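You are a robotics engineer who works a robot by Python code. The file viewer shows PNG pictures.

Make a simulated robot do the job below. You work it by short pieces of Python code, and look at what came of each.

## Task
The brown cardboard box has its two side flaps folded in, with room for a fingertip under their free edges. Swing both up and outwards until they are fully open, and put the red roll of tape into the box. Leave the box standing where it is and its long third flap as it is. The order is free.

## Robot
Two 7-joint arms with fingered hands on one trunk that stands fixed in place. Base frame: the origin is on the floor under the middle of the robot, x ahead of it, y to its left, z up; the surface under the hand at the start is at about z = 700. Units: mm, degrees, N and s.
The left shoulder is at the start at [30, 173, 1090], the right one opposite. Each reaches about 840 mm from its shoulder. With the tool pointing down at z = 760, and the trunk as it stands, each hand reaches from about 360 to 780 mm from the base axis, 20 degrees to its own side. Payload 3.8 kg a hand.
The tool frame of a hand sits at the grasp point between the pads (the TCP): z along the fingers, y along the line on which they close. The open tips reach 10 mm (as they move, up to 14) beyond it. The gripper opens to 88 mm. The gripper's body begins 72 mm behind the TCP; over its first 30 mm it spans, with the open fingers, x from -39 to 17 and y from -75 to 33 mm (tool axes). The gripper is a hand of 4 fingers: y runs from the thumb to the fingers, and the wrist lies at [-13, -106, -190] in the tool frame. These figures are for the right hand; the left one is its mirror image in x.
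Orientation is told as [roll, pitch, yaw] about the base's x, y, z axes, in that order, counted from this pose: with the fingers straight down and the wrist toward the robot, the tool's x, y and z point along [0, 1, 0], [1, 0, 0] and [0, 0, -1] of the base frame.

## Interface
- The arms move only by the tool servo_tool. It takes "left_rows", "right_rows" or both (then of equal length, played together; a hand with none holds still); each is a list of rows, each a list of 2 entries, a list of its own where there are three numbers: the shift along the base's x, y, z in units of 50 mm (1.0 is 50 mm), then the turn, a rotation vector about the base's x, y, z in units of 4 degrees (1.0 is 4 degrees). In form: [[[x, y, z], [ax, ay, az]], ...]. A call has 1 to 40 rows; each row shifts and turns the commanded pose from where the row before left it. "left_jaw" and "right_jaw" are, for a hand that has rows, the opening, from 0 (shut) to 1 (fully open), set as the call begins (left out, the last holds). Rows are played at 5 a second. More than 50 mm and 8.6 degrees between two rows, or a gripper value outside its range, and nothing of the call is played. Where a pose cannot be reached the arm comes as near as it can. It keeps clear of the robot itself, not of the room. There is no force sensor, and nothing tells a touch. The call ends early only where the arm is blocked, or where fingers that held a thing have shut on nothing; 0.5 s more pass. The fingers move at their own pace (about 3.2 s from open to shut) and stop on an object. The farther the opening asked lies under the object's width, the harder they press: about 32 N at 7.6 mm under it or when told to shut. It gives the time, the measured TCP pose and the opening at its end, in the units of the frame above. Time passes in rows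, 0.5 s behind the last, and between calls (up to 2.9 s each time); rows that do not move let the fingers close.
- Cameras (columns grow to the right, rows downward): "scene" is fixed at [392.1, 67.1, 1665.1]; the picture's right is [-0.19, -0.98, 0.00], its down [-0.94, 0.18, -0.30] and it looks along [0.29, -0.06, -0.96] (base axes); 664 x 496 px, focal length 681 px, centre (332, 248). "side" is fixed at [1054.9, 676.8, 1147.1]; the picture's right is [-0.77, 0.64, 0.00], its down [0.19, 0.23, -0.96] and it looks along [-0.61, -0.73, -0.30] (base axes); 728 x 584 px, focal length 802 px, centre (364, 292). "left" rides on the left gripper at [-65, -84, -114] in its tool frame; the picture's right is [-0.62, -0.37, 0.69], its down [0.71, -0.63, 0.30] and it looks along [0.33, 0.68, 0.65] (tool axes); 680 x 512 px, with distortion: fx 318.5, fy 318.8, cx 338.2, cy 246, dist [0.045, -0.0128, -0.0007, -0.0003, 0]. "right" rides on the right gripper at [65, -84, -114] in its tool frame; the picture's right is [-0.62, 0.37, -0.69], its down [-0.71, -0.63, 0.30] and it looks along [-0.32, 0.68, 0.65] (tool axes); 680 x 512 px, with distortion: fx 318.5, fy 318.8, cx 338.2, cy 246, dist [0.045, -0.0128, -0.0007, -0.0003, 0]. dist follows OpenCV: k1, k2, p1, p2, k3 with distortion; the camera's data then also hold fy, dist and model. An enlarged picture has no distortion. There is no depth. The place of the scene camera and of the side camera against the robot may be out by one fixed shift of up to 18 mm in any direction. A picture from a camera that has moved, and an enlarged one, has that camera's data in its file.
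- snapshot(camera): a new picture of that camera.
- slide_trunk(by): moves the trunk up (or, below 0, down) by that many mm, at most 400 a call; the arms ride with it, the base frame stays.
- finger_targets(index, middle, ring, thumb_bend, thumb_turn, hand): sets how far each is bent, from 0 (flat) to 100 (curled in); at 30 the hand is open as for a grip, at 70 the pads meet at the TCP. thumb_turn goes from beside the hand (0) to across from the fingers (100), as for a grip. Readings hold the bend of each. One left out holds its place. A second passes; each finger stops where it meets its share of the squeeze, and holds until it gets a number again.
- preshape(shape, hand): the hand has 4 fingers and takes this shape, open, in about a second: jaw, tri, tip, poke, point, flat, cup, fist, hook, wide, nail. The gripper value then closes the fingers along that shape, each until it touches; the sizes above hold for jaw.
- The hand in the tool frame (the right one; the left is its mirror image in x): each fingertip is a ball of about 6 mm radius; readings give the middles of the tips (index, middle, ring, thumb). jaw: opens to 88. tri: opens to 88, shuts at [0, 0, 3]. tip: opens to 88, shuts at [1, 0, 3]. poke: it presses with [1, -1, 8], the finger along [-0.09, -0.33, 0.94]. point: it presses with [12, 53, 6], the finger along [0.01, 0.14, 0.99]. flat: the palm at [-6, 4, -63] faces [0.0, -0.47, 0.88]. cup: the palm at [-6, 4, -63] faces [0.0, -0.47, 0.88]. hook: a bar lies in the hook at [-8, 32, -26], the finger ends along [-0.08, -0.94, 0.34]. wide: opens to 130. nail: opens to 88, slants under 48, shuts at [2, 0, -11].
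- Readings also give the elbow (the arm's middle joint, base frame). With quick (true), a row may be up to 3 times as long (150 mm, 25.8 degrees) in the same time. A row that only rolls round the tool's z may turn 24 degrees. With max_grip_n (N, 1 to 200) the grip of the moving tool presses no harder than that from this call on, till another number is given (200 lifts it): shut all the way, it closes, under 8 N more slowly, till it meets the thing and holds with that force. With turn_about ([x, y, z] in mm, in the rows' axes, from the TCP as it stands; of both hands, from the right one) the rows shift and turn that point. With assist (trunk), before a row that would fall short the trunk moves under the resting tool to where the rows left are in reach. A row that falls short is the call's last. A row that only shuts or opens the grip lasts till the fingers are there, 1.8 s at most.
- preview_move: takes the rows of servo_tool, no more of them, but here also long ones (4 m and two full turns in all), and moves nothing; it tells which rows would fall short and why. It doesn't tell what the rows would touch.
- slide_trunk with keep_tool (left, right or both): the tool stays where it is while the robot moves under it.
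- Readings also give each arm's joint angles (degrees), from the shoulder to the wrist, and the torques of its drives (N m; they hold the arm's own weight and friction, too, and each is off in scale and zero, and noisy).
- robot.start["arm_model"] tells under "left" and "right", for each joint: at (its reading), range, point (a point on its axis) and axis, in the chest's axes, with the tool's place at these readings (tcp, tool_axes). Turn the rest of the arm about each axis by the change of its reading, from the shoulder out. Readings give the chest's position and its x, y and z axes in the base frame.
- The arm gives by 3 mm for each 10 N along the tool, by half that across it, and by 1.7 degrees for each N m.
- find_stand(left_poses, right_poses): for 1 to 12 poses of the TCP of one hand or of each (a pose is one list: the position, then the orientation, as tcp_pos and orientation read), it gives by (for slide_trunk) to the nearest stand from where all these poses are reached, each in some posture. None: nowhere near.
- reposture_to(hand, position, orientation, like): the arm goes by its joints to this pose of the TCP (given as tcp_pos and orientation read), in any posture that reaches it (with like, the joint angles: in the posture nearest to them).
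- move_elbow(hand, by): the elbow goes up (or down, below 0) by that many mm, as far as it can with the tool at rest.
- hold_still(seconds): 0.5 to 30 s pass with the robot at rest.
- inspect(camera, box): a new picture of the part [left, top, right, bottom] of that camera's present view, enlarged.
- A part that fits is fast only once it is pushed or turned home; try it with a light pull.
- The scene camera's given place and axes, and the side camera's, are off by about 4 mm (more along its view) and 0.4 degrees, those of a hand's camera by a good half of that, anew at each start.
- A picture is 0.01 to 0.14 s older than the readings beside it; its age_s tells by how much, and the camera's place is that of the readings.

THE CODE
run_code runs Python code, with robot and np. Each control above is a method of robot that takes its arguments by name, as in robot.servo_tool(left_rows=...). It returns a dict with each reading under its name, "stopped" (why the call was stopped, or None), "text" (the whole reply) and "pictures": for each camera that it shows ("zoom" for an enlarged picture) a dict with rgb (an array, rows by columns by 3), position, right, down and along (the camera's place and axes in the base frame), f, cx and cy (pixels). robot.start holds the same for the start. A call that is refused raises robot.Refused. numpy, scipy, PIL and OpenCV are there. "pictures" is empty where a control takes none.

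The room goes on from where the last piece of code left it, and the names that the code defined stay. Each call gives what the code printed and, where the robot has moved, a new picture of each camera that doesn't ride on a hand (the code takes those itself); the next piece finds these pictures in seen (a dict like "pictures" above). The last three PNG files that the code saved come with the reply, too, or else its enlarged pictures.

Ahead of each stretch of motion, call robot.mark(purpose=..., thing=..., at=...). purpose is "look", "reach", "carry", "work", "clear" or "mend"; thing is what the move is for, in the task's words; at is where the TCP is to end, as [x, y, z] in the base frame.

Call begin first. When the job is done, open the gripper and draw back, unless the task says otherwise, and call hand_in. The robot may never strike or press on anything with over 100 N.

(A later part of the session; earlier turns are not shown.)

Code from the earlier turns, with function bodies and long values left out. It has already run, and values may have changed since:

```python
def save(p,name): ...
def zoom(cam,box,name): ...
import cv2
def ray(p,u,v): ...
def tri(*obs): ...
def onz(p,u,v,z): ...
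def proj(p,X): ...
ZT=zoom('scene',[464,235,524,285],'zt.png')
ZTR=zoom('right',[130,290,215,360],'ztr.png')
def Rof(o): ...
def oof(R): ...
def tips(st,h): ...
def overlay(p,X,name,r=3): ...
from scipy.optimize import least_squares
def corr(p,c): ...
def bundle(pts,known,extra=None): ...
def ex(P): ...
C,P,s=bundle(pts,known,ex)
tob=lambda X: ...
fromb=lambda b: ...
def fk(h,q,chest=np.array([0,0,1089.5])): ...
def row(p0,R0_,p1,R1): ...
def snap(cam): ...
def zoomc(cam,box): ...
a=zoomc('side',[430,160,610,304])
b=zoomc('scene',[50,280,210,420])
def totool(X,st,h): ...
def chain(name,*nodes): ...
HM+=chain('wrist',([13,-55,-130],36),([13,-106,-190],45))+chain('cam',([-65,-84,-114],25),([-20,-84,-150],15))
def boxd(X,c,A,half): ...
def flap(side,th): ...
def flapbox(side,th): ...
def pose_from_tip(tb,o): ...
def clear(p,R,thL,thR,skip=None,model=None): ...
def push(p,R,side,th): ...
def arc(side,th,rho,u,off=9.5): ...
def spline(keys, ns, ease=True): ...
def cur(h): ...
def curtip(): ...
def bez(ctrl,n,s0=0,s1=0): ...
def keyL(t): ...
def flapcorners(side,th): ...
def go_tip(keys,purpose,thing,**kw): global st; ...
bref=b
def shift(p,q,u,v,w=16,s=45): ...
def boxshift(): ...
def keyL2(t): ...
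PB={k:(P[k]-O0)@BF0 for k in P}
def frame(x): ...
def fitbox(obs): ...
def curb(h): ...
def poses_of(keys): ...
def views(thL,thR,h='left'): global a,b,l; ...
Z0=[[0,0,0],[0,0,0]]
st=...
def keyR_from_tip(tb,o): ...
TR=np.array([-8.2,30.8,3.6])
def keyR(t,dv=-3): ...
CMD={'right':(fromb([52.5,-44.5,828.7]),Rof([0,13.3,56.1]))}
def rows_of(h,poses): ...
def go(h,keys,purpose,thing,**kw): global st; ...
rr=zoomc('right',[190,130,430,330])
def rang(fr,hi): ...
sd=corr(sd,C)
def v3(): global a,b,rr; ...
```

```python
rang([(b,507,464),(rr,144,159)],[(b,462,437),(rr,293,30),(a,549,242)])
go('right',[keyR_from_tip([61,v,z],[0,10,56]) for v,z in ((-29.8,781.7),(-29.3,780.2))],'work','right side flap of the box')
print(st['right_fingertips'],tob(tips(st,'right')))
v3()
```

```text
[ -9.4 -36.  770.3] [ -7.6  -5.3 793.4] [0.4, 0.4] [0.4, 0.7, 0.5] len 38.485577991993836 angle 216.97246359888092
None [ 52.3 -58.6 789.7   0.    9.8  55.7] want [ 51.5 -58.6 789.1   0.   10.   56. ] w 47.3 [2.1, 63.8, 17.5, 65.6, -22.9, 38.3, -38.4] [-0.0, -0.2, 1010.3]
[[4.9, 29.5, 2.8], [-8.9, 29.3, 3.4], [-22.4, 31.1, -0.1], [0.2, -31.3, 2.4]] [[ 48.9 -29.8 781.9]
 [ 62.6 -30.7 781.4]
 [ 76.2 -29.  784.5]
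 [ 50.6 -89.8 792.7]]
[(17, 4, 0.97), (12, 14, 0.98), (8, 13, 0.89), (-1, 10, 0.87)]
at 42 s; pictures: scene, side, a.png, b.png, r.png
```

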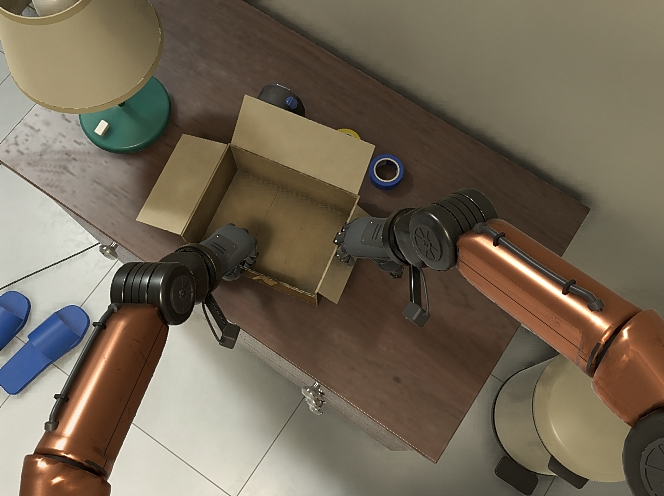

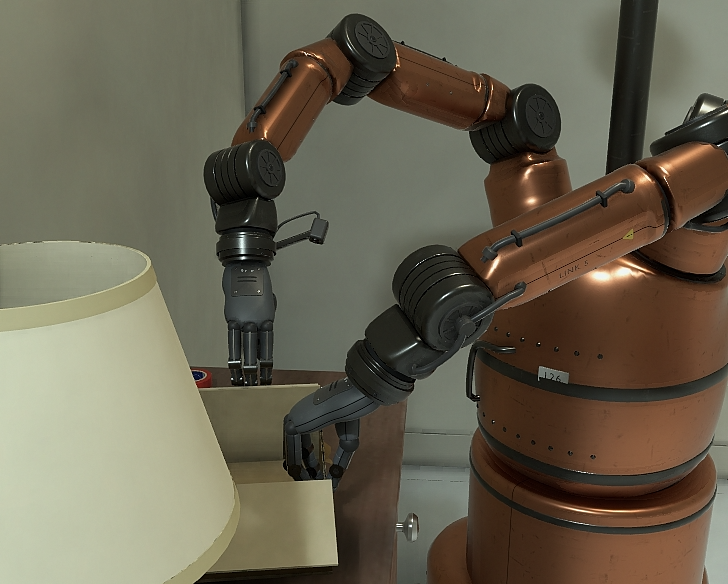

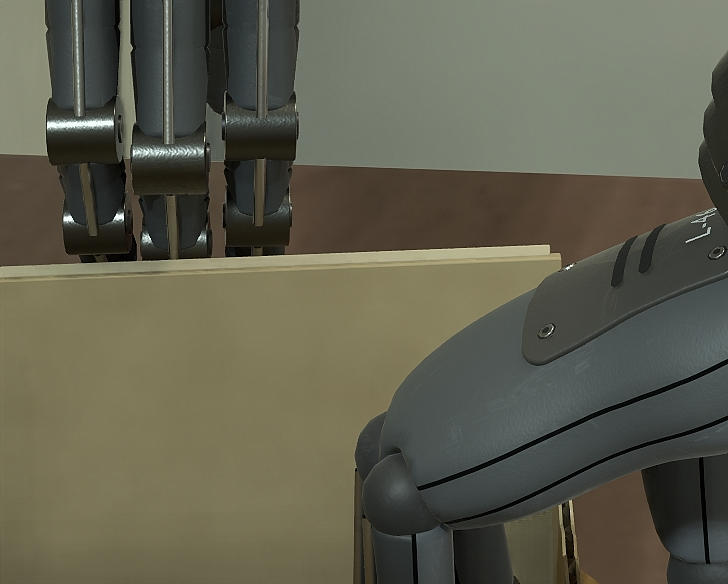

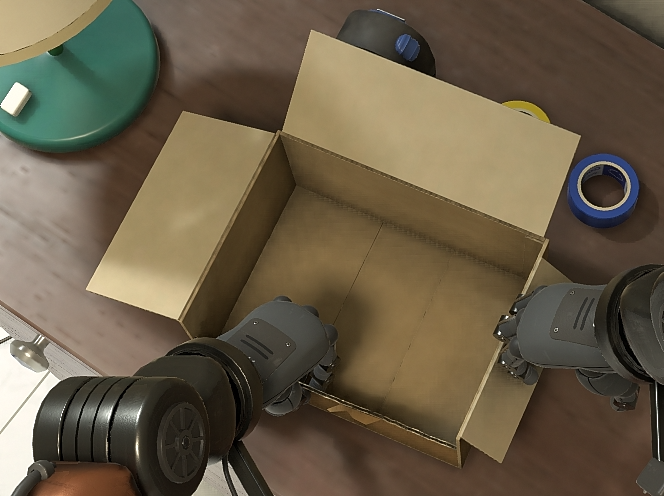

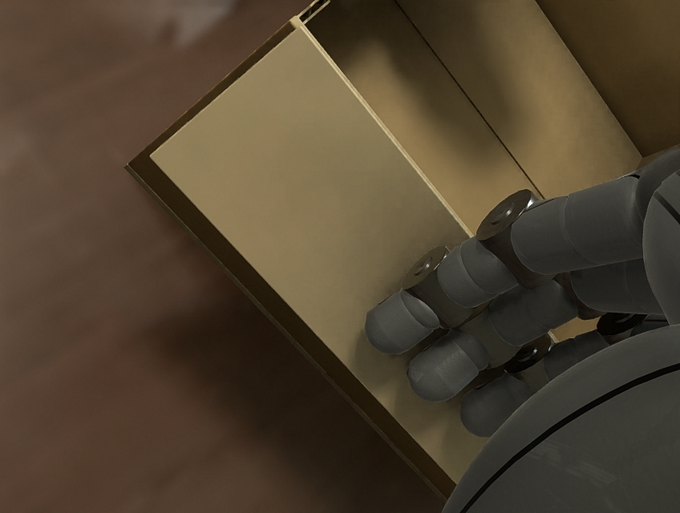

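```python
rang([(b,502,463),(rr,150,155)],[(b,462,437),(rr,299,27),(a,549,244)])
oT=[0,0,12]
tape=np.array([606.7,-211.5,715.5]);G=tape-Rof(oT)@[-4.5,0,0]
c=np.r_[tob(CMD['right'][0]),oof(CMD['right'][1])];kf=np.r_[tob(G+[0,0,50]),oT]
path=bez([c,c+[0,-25,35,0,0,0],kf+[0,20,65,0,0,4],kf],13)
cl=curb('left');pl=[cl+[0,0,0,0,0,2.2*np.clip((i-3)/6,0,1)] for i in range(13)]
rl=rows_of('left',poses_of(pl));rrw=rows_of('right',poses_of(path))
print([ (tob(p+R@TR)).round(0).tolist() for p,R in poses_of(path)[:4]])
pv=robot.preview_move(right_rows=rrw,left_rows=rl)['text'];print(pv)
if pv.startswith('every row'):
    go('right',path,'reach','red roll of tape',right_jaw=0.82,left_rows=rl)
    b=zoomc('scene',[110,80,400,320]);save(b,'b.png');print(boxshift())
    rr=snap('right');overlay(rr,np.r_[tips(st,'right'),[P['red']]],'r.png',2)
    rt=zoomc('right',[170,240,370,400]);overlay(rt,[P['red']],'a.png',2);print(proj(rt,P['red']))
```

```text
[ -9.4 -32.6 768.6] [ -7.6  -4.6 793.8] [0.3, 0.3] [0.3, 0.7, 0.6] len 37.71759846265779 angle 221.9137294041101
[[61.0, -32.0, 784.0], [65.0, -41.0, 791.0], [72.0, -54.0, 798.0], [83.0, -71.0, 804.0]]
every row is in reach
left fingertips at the last pose, as now bent (base frame): [[658.0, 133.0, 738.0], [669.0, 146.0, 738.0], [675.0, 159.0, 742.0], [654.0, 145.0, 739.0]]
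right fingertips at the last pose, as now bent (base frame): [[634.0, -196.0, 762.0], [636.0, -210.0, 763.0], [641.0, -224.0, 766.0], [575.0, -214.0, 764.0]]
None [ 136.2 -214.9  763.9    0.1    0.2   12.2] want [ 136.  -214.   765.5    0.     0.    12. ] w 71.4 [7.0, 49.4, -4.2, 91.8, -15.6, 1.8, -11.9] [0.1, -0.2, 1010.3]
[(6, 3, 0.96), (5, 5, 0.98), (3, 5, 0.9), (2, 4, 0.85)]
[[328.6 275.2]]
at 45 s; pictures: scene, side, b.png, r.png, a.png
```

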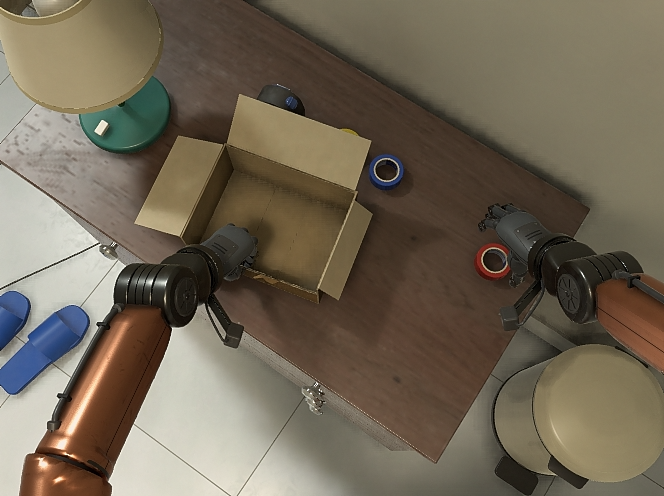

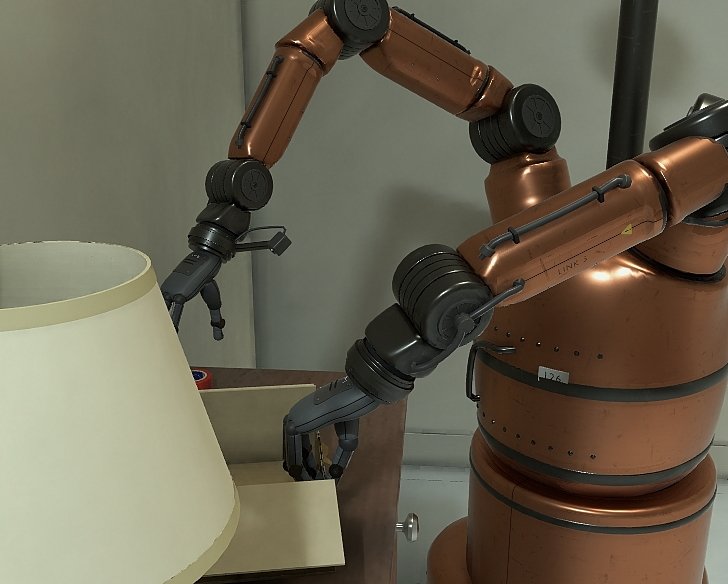

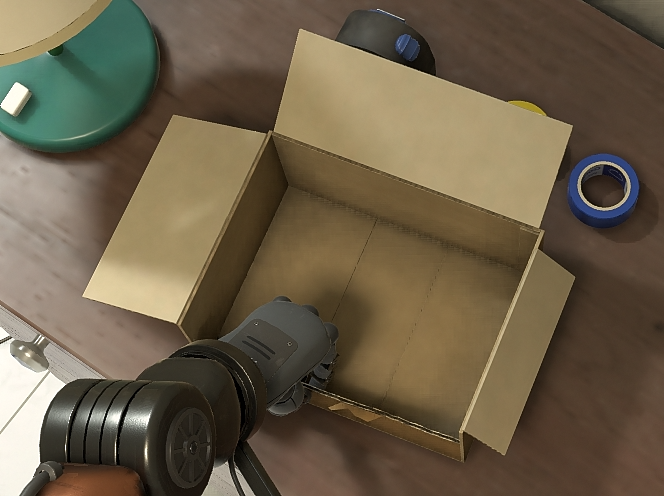

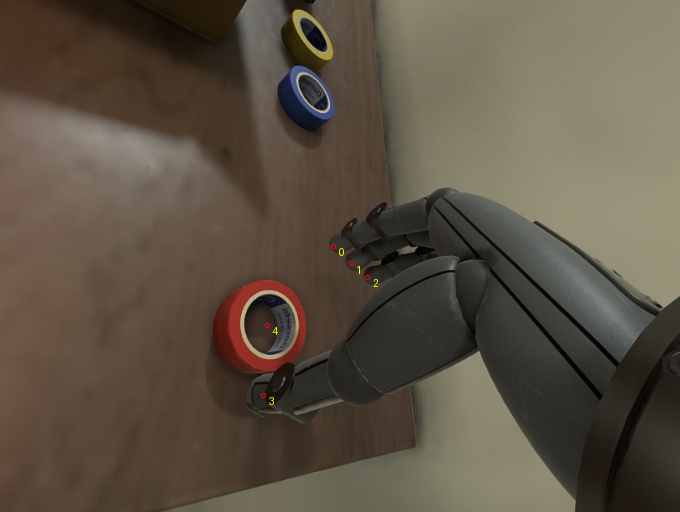

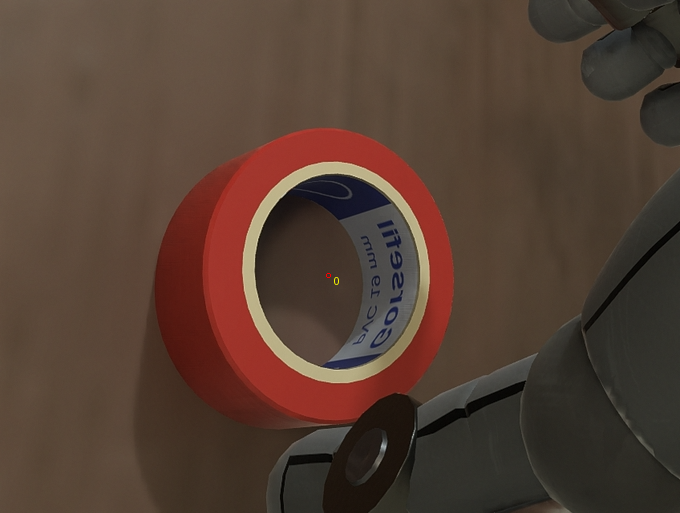

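```python
def ring(p,box):
    im=p['rgb'].astype(int);m=((im[...,0]>130)&(im[...,1]>115)&(im[...,0]-im[...,2]>25)&(im[...,0]-im[...,1]<35)).astype(np.uint8)
    mm=np.zeros_like(m);mm[box[1]:box[3],box[0]:box[2]]=m[box[1]:box[3],box[0]:box[2]]
    cs,_=cv2.findContours(mm,cv2.RETR_EXTERNAL,cv2.CHAIN_APPROX_NONE);return max(cs,key=cv2.contourArea)[::12,0]
obs=[(rt,ring(rt,[235,155,436,390])),(corr(ZT,C),ring(ZT,[195,115,480,388])),(corr(ZTR,C),ring(ZTR,[210,115,480,375]))]
for z in (717,719,721,723):
    out=[]
    for p,cn in obs:
        X=np.array([onz(p,u,v,z)[:2] for u,v in cn]);s=least_squares(lambda x:np.linalg.norm(X-x[:2],axis=1)-x[2],[607,-211,19]);out.append(np.r_[s.x,s.fun.std()].round(2).tolist())
    print(z,out)
Ob,Bb=fitbox([('long_L',b,300,29),('long_R',b,572,125),('Rwalltop_far',b,544,231),('Rbot_near',b,465,461)])
def angle_from(p,side,uv,u):
    h=np.array([u,193.5,793.5]) if side=='L' else np.array([u,-3.,793.5]);Lg=81 if side=='L' else 38.3;sg=-1 if side=='L' else 1
    ts=np.arange(90,270,.5);X=np.array([Ob+Bb@(h+Lg*np.array([0,sg*np.cos(np.radians(t)),np.sin(np.radians(t))])) for t in ts])
    e=np.linalg.norm(proj(p,X)-uv,axis=1);return ts[e.argmin()],e.min().round(1)
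print(angle_from(b,'R',(505,455),-1),angle_from(b,'R',(575,277),130),angle_from(b,'L',(82,296),-2),angle_from(b,'L',(173,115),141))
```

```text
717 [[610.61, -212.77, 19.39, 0.05], [607.4, -212.1, 18.9, 0.04], [607.69, -211.75, 19.09, 0.04]]
719 [[609.41, -212.16, 19.15, 0.05], [606.95, -211.5, 18.86, 0.04], [607.04, -211.41, 19.0, 0.04]]
721 [[608.22, -211.56, 18.92, 0.05], [606.49, -210.91, 18.82, 0.04], [606.39, -211.07, 18.9, 0.04]]
723 [[607.02, -210.95, 18.68, 0.05], [606.04, -210.31, 18.78, 0.04], [605.75, -210.74, 18.81, 0.04]]
res [-0.5 -0.4  0.2  0.3  0.4 -0.4 -0.1  0.5] 
origin [598.5  45.5 -32. ] turn -0.5273470157917473 centre shift [-2.5 -1.9  0. ]
(np.float64(225.0), np.float64(0.2)) (np.float64(225.0), np.float64(1.0)) (np.float64(198.5), np.float64(0.7)) (np.float64(199.5), np.float64(0.4))
at 45 s; pictures: none, as the robot has not moved
```

```python
tape=np.array([607.5,-211.2,717.3]);G=tape-Rof(oT)@[-4.5,0,0]
c=np.r_[tob(CMD['right'][0]),oT]
path=bez([c,np.r_[tob(G),oT]],6)
go('right',path,'reach','red roll of tape',left_rows=[Z0]*6,left_jaw=0.6)
print(tips(st,'right'),tob(tips(st,'left')),st['left_grip_width'])
b=zoomc('scene',[110,80,400,320]);save(b,'b.png');print(boxshift())
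rr=snap('right');save(rr,'r.png')
ll=snap('left');save(ll,'l.png')
```

```text
None [ 136.4 -213.5  717.6    0.1    0.2   12.2] want [ 136.5 -213.4  717.3    0.     0.    12. ] w 71.4 [8.9, 55.8, -4.2, 89.3, -16.1, -2.3, -12.5] [-0.0, -0.2, 1010.3]
[[ 646.6 -192.7  712.6]
 [ 648.7 -206.9  714.9]
 [ 653.  -219.7  716.6]
 [ 564.4 -216.2  715.7]] [[ 31.9  99.5 737.5]
 [ 35.  113.  739.4]
 [ 37.4 127.9 742.1]
 [-32.2 117.1 739. ]] 53.9
[(5, 3, 0.97), (5, 5, 0.98), (3, 5, 0.91), (2, 5, 0.84)]
at 46 s; pictures: scene, side, b.png, r.png, l.png
```

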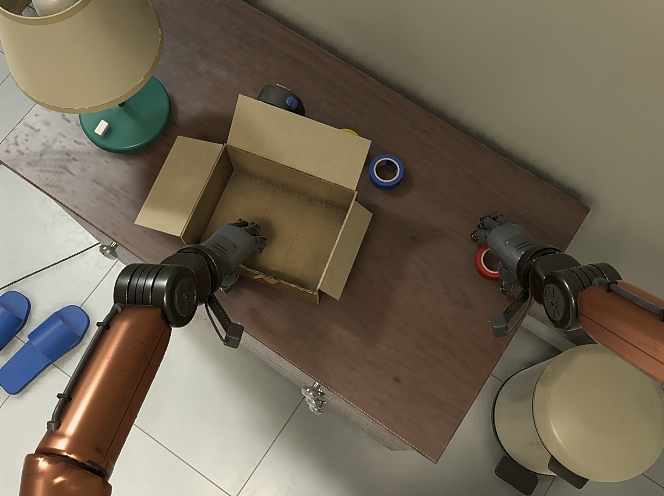

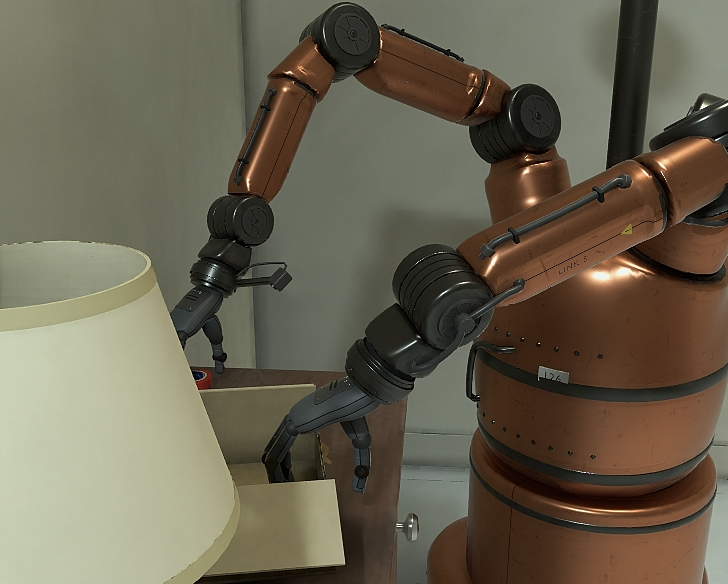

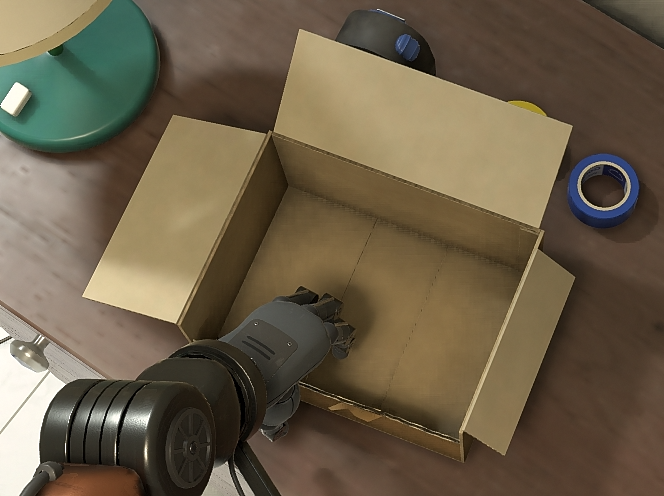

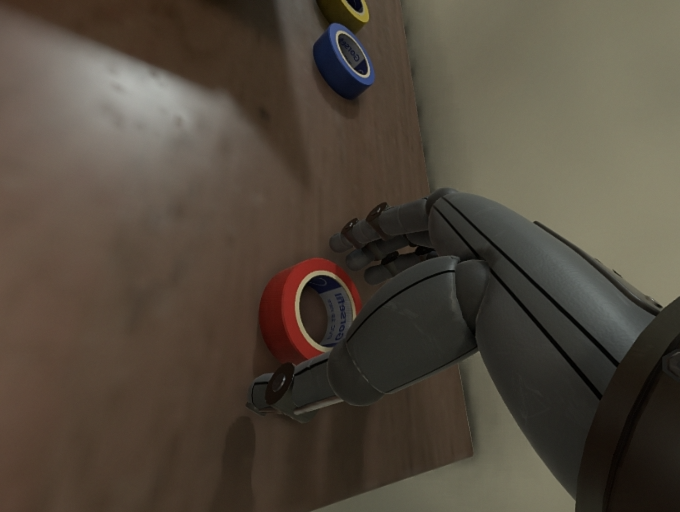

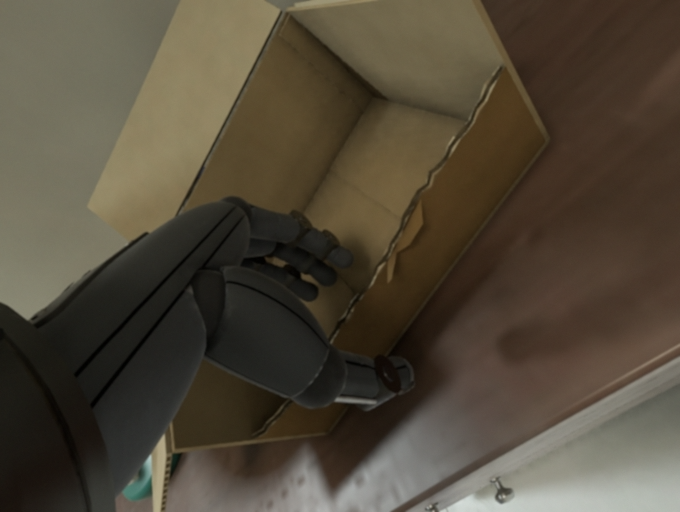

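```python
cl=curb('left');kf=np.r_[tob([520,250,880]),0,0,-25]
pl=bez([cl,cl+[0,0,75,0,0,0],cl+[-40,10,125,0,0,5],kf],11)
print([tob(p+R@[0,35,3]).round(0).tolist() for p,R in poses_of(pl)])
rl=rows_of('left',poses_of(pl))
pv=robot.preview_move(left_rows=rl)['text'];print(pv)
c=np.r_[tob(CMD['right'][0]),oT]-[0,0,1.5,0,0,0]
if pv.startswith('every row'):
    robot.mark(purpose='clear',thing='brown cardboard box',at=[520,250,880])
    ps=poses_of([c]*11)
    st=robot.servo_tool(left_rows=rl,right_rows=rows_of('right',ps),right_jaw=0,max_grip_n=15);CMD['right']=ps[-1]
    print(st['stopped'],st['right_grip_width'],st['right_fingertips'],st['right_bend'],st['right_tcp_pos'])
    b=zoomc('scene',[110,80,400,320]);save(b,'b.png');print(boxshift())
    rr=snap('right');save(rr,'r.png')
    ll=snap('left');save(ll,'l.png')
```

```text
[[36.0, 104.0, 745.0], [34.0, 105.0, 762.0], [29.0, 106.0, 786.0], [15.0, 109.0, 813.0], [-8.0, 114.0, 837.0], [-37.0, 120.0, 853.0], [-68.0, 125.0, 864.0], [-96.0, 129.0, 871.0], [-119.0, 132.0, 875.0], [-135.0, 134.0, 876.0], [-141.0, 135.0, 877.0]]
every row is in reach
left fingertips at the last pose, as now bent (base frame): [[548.0, 232.0, 876.0], [553.0, 245.0, 877.0], [559.0, 258.0, 880.0], [489.0, 265.0, 876.0]]
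None 41.6 [[6.3, 26.9, 2.1], [-9.7, 28.6, 2.9], [-21.9, 23.8, 0.2], [1.0, -28.0, 3.6]] [51.0, 49.0, 54.0, 53.0, 100.0] [606.2, -207.0, 715.2]
[(5, 3, 0.98), (5, 5, 0.98), (3, 5, 0.91), (2, 5, 0.84)]
at 49 s; pictures: scene, side, b.png, r.png, l.png
```

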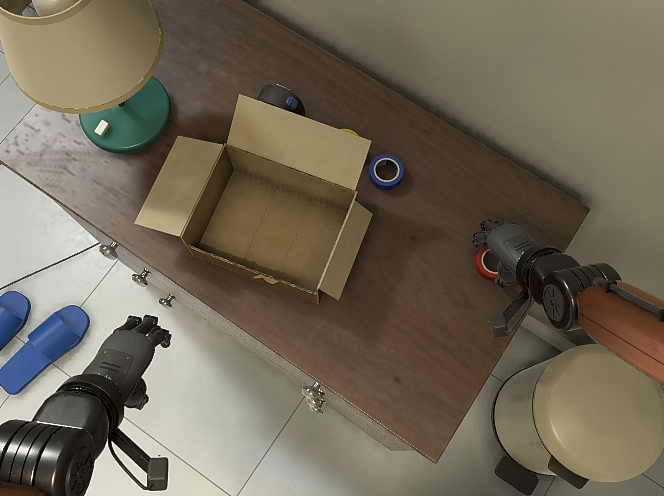

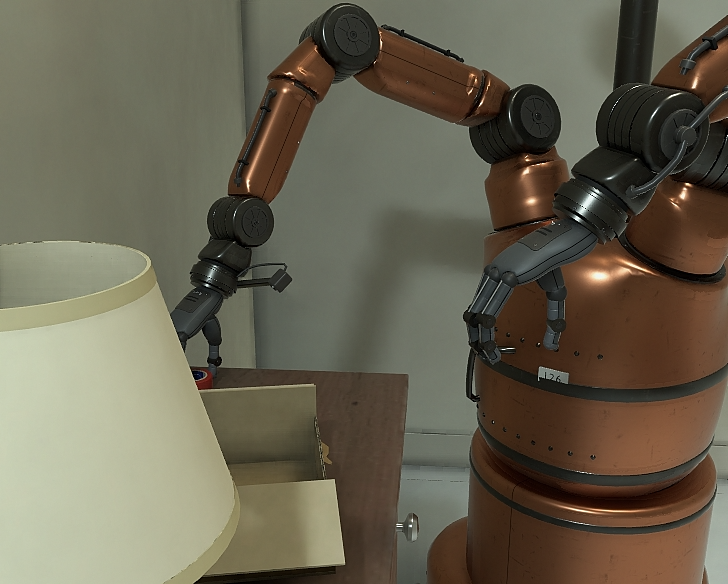

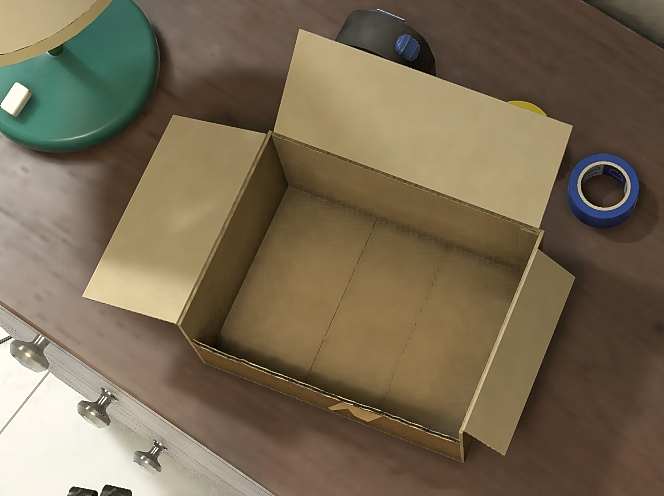

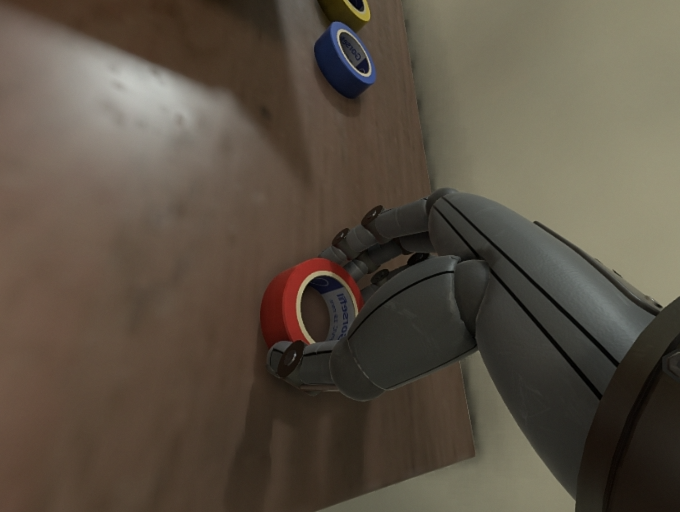

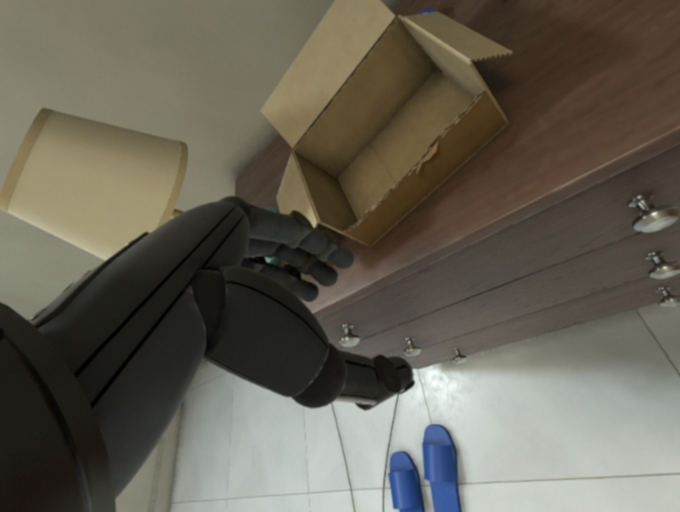

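```python
c=np.r_[tob(CMD['right'][0]),oT];kf=np.array([62,84,720.8,0,0,8.])
path=bez([c,c+[0,0,110,0,0,0],[95,-110,875,0,0,11],[62,84,900,0,0,8],[62,88,865,0,0,8],kf],20)
JM=chain('f',([6,33,2],8),([11,36,-35],10),([12,23,-70],10))+chain('f',([-9,34,3],8),([-9,44,-35],10),([-7,26,-70],10))+chain('f',([-23,33,0],8),([-24,38,-35],10),([-24,23,-70],10))+chain('thumb',([0,-35,3],8),([0,-38,-18],10),([2,-32,-45],12),([5,-30,-85],15))+chain('tape',([-4,-16,4],13),([-4,16,4],13),([-20,0,4],13),([12,0,4],13))
JM+=[(n,p*[-1,1,1],r_) for n,p,r_ in HM if n in('palm','wrist','cam')]
JMm=([h[0] for h in JM],np.array([h[1] for h in JM]),np.array([h[2] for h in JM]))
cs=[clear(p,R,200,222,skip=['table'],model=JMm)[0] for p,R in poses_of(path)]
for k,x in zip(path,cs): print(k,x)
pv=robot.preview_move(right_rows=rows_of('right',poses_of(path)))['text'];print(pv)
if pv.startswith('every row') and min(x[0] for x in cs)>15:
    go('right',path,'carry','red roll of tape')
    print(st['right_fingertips'])
    b=zoomc('scene',[110,80,400,320]);save(b,'b.png');print(boxshift())
    rr=snap('right');save(rr,'r.png')
    ll=zoomc('left',[260,0,540,260]);save(ll,'l.png')
```

```text
[ 136.5 -213.3  719.4    0.     0.    12. ] (142.9, 'R', 'f')
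[ 136.2 -212.7  729.5    0.     0.    12. ] (141.5, 'R', 'f')
[ 135.2 -210.   745.3    0.     0.    12. ] (138.9, 'R', 'f')
[ 132.8 -203.2  765.2    0.     0.    11.9] (134.6, 'R', 'f')
[ 128.5 -190.3  786.9    0.     0.    11.7] (126.1, 'R', 'f')
[ 122.4 -170.7  807.7    0.     0.    11.5] (111.2, 'R', 'f')
[ 115.  -145.3  826.1    0.     0.    11.2] (95.1, 'R', 'f')
[ 106.9 -115.6  841.4    0.     0.    10.8] (82.3, 'R', 'f')
[ 98.5 -82.8 853.3   0.    0.   10.4] (69.3, 'R', 'f')
[ 90.1 -48.1 861.5   0.    0.    9.9] (58.3, 'R', 'f')
[ 82.  -12.6 865.1   0.    0.    9.4] (51.8, 'R', 'tape')
[ 74.4  22.3 862.3   0.    0.    8.9] (49.7, 'R', 'tape')
[ 68.1  53.4 849.6   0.    0.    8.5] (50.6, 'R', 'tape')
[ 64.2  73.6 825.3   0.    0.    8.2] (40.9, 'far', 'f')
[ 62.6  81.9 797.3   0.    0.    8.1] (30.4, 'far', 'f')
[ 62.2  84.2 771.8   0.    0.    8. ] (26.2, 'far', 'f')
[ 62.   84.6 750.6   0.    0.    8. ] (22.0, 'near', 'thumb')
[ 62.   84.3 734.5   0.    0.    8. ] (20.7, 'near', 'thumb')
[ 62.   84.1 724.4   0.    0.    8. ] (20.7, 'near', 'thumb')
[ 62.   84.  720.8   0.    0.    8. ] (20.7, 'near', 'thumb')
every row is in reach
right fingertips at the last pose, as now bent (base frame): [[724.0, 95.0, 718.0], [728.0, 81.0, 718.0], [725.0, 66.0, 721.0], [670.0, 83.0, 718.0]]
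None [ 61.4  84.1 721.8   0.    0.2   8. ] want [ 62.   84.  720.8   0.    0.    8. ] w 41.6 [-24.4, 93.8, -26.7, 28.5, -4.9, 30.8, 21.8] [0.1, -0.1, 1009.8]
[[6.3, 26.9, 2.1], [-9.7, 28.6, 2.9], [-21.9, 23.8, 0.2], [1.0, -28.0, 3.6]]
[(5, 3, 0.98), (5, 5, 0.98), (3, 5, 0.91), (-36, -40, 0.43)]
at 54 s; pictures: scene, side, b.png, r.png, l.png
```

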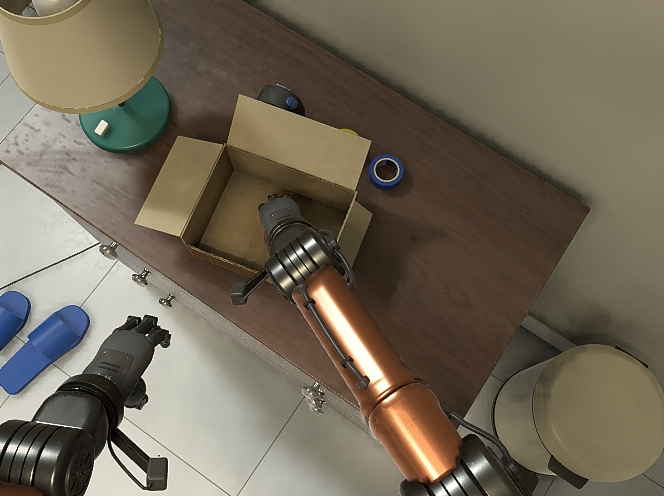

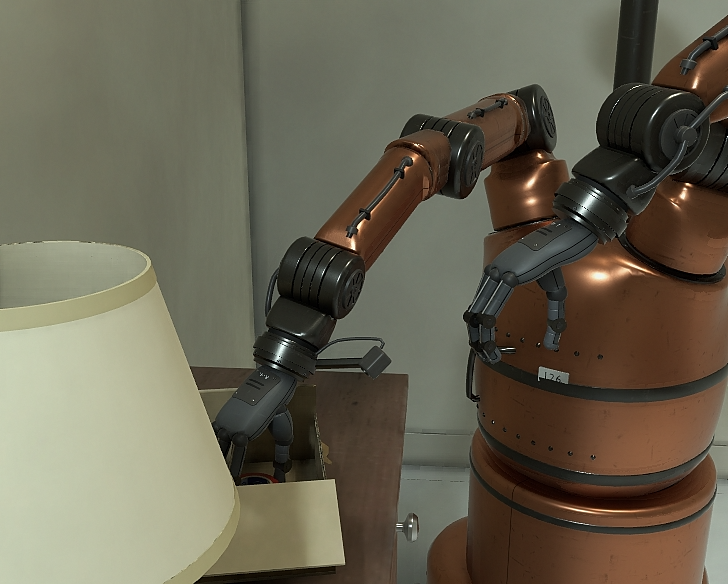

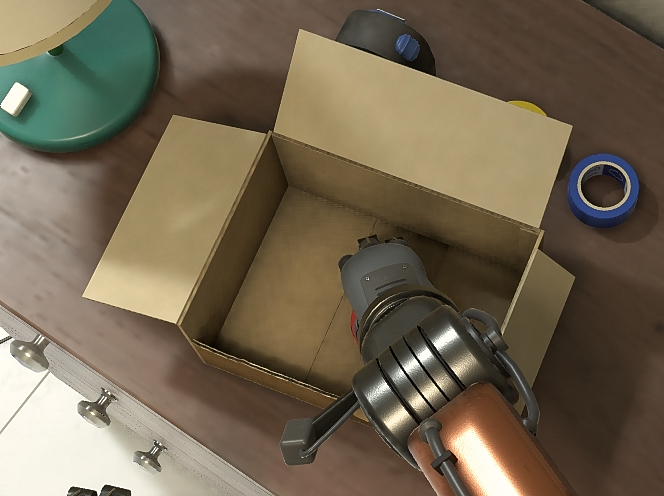

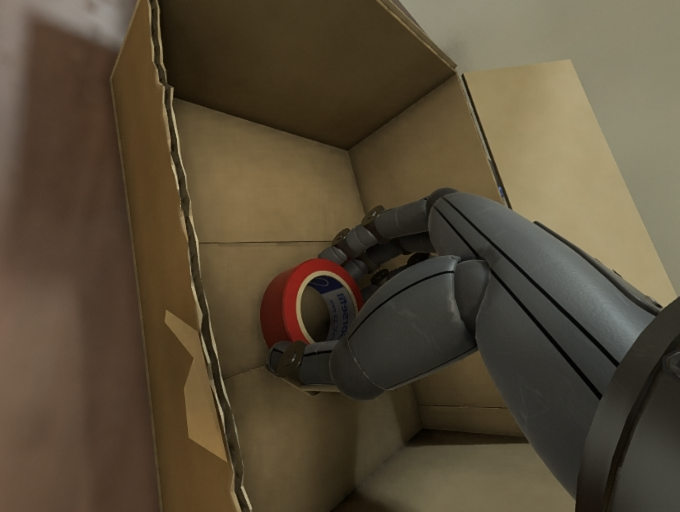

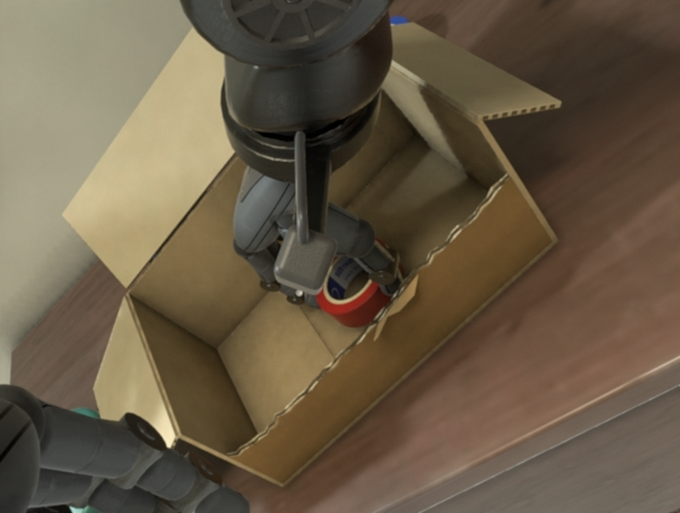

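```python
k0=np.array([62,84,719.8,0,0,8.])
go('right',[k0]*3,'clear','red roll of tape',right_jaw=0.76)
print(st['right_fingertips'])
kf=np.r_[tob([560,-110,900]),0,0,5]
path=bez([k0,k0+[0,0,120,0,0,0],k0+[-5,-5,175,0,0,0],kf],13)
m=np.array([n!='tape' for n in JMm[0]]);JO=([n for n in JMm[0] if n!='tape'],JMm[1][m],JMm[2][m]+4)
cs=[clear(p,R,200,222,skip=['table'],model=JO)[0] for p,R in poses_of(path)];print(cs)
pv=robot.preview_move(right_rows=rows_of('right',poses_of(path)))['text'];print(pv)
if pv.startswith('every row') and st['right_grip_width']>60 and min(x[0] for x in cs)>10:
    go('right',path,'clear','red roll of tape')
b=zoomc('scene',[110,80,400,320]);save(b,'b.png');print(boxshift())
rr=snap('right');save(rr,'r.png')
ll=zoomc('left',[260,0,540,260]);save(ll,'l.png')
```

```text
None [ 62.4  83.2 721.    0.    0.2   8. ] want [ 62.   84.  719.8   0.    0.    8. ] w 70.4 [-24.4, 94.0, -26.8, 28.4, -4.9, 30.7, 21.8] [-0.0, 0.0, 1009.8]
[[5.3, 40.4, 2.7], [-9.8, 40.1, 3.0], [-22.6, 38.8, -0.4], [-0.1, -40.0, 3.5]]
[(16.6, 'near', 'thumb'), (16.6, 'near', 'thumb'), (21.2, 'near', 'thumb'), (28.6, 'far', 'f'), (46.4, 'R', 'thumb'), (55.2, 'R', 'thumb'), (71.6, 'R', 'f'), (80.7, 'R', 'f'), (96.2, 'R', 'f'), (116.0, 'R', 'f'), (133.9, 'R', 'f'), (145.6, 'R', 'f'), (149.7, 'R', 'f')]
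every row is in reach
right fingertips at the last pose, as now bent (base frame): [[599.0, -102.0, 897.0], [601.0, -117.0, 897.0], [601.0, -130.0, 900.0], [519.0, -114.0, 897.0]]
None [  45.8 -156.   901.1    0.2    0.     4.9] want [  46.3 -155.1  900.     0.     0.     5. ] w 69.3 [-33.2, 35.8, -32.3, 104.9, -11.7, 9.0, 11.4] [-0.0, -0.1, 1009.8]
[(5, 3, 0.98), (5, 5, 0.98), (3, 5, 0.91), (2, 5, 0.84)]
at 58 s; pictures: scene, side, b.png, r.png, l.png
```

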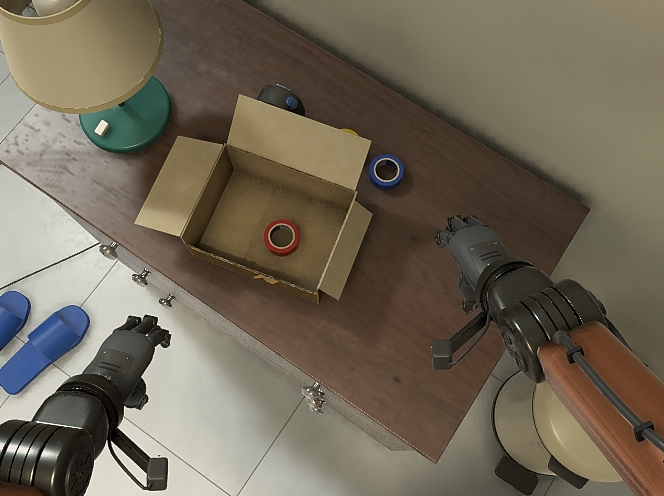

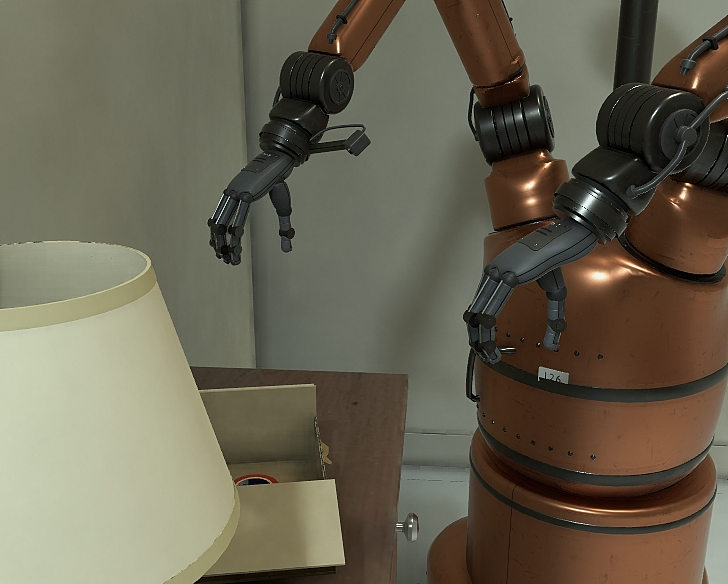

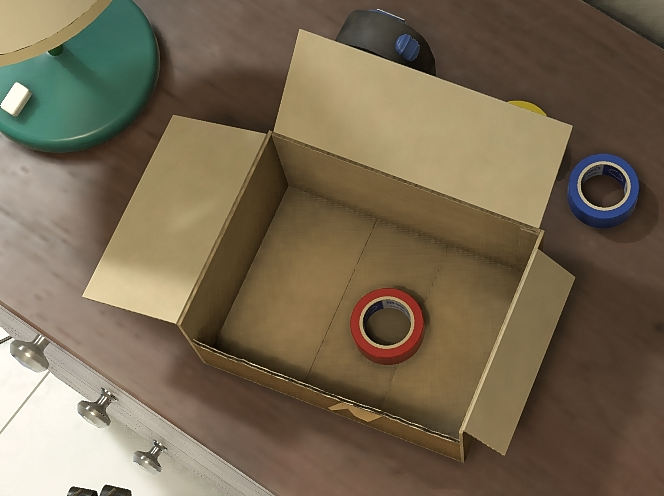

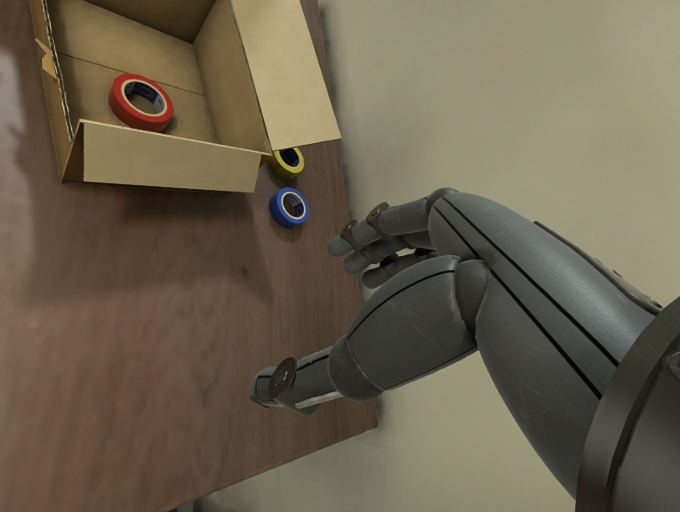

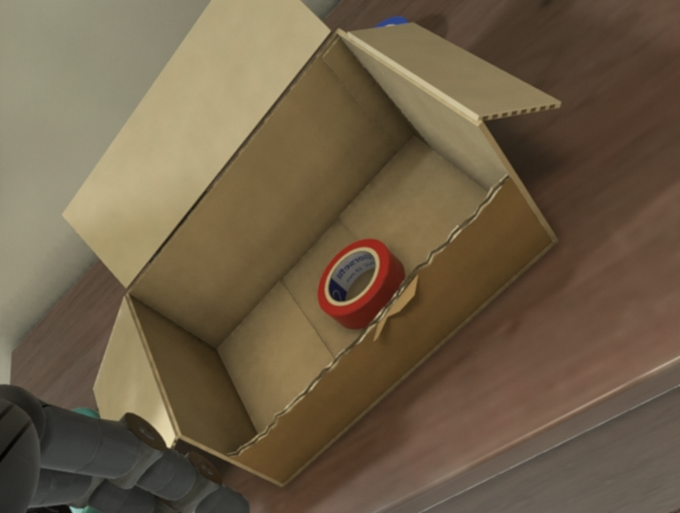

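```python
sd=dict(seen['side']);sd['cam']='side';sd=corr(sd,C)
rang([(b,505,455),(ll,561,101),(rr,83,181)],[(b,467,431),(ll,481,118),(rr,84,122)])
rang([(b,82,296),(sd,344,564.5)],[(b,177,324),(sd,335,479.5),(ll,177,436)])
for k,o in (('long_R',[(b,572,125),(rr,341,138)]),('long_L',[(b,300,29),(ll,62,215)])):
    X,e=tri(*o);print(k,(X-Ob)@Bb,'start',PB[k],e)
print('blue',onz(b,603,186,721.6),P['blue'],'tape measure',shift(bref,b,400,35,14),'lamp',shift(bref,b,20,100))
```

```text
[ -3.3 -32.3 767.9] [ -2.6  -5.1 793.1] [0.2, 0.3, 0.1] [1.3, 0.8, 0.9] len 37.12606717542035 angle 222.79222083957214
[ -0.8 268.4 766.8] [ -2.6 192.5 793.9] [0.1, 0.1] [0.3, 0.2, 0.2] len 80.61060100793432 angle 199.60660307742478
long_R [199.4   1.6 838.3] start [199.6   1.5 837.3] [0.2, 0.2]
long_L [199.9 190.9 837.7] start [200.8 191.  836.6] [0.9, 0.9]
blue [770.9 -88.5 721.6] [770.9 -89.4 721.6] tape measure (0, 0, 1.0) lamp (0, 0, 1.0)
at 58 s; pictures: none, as the robot has not moved
```

Request:
hand_in()

```text
Handed in.
```

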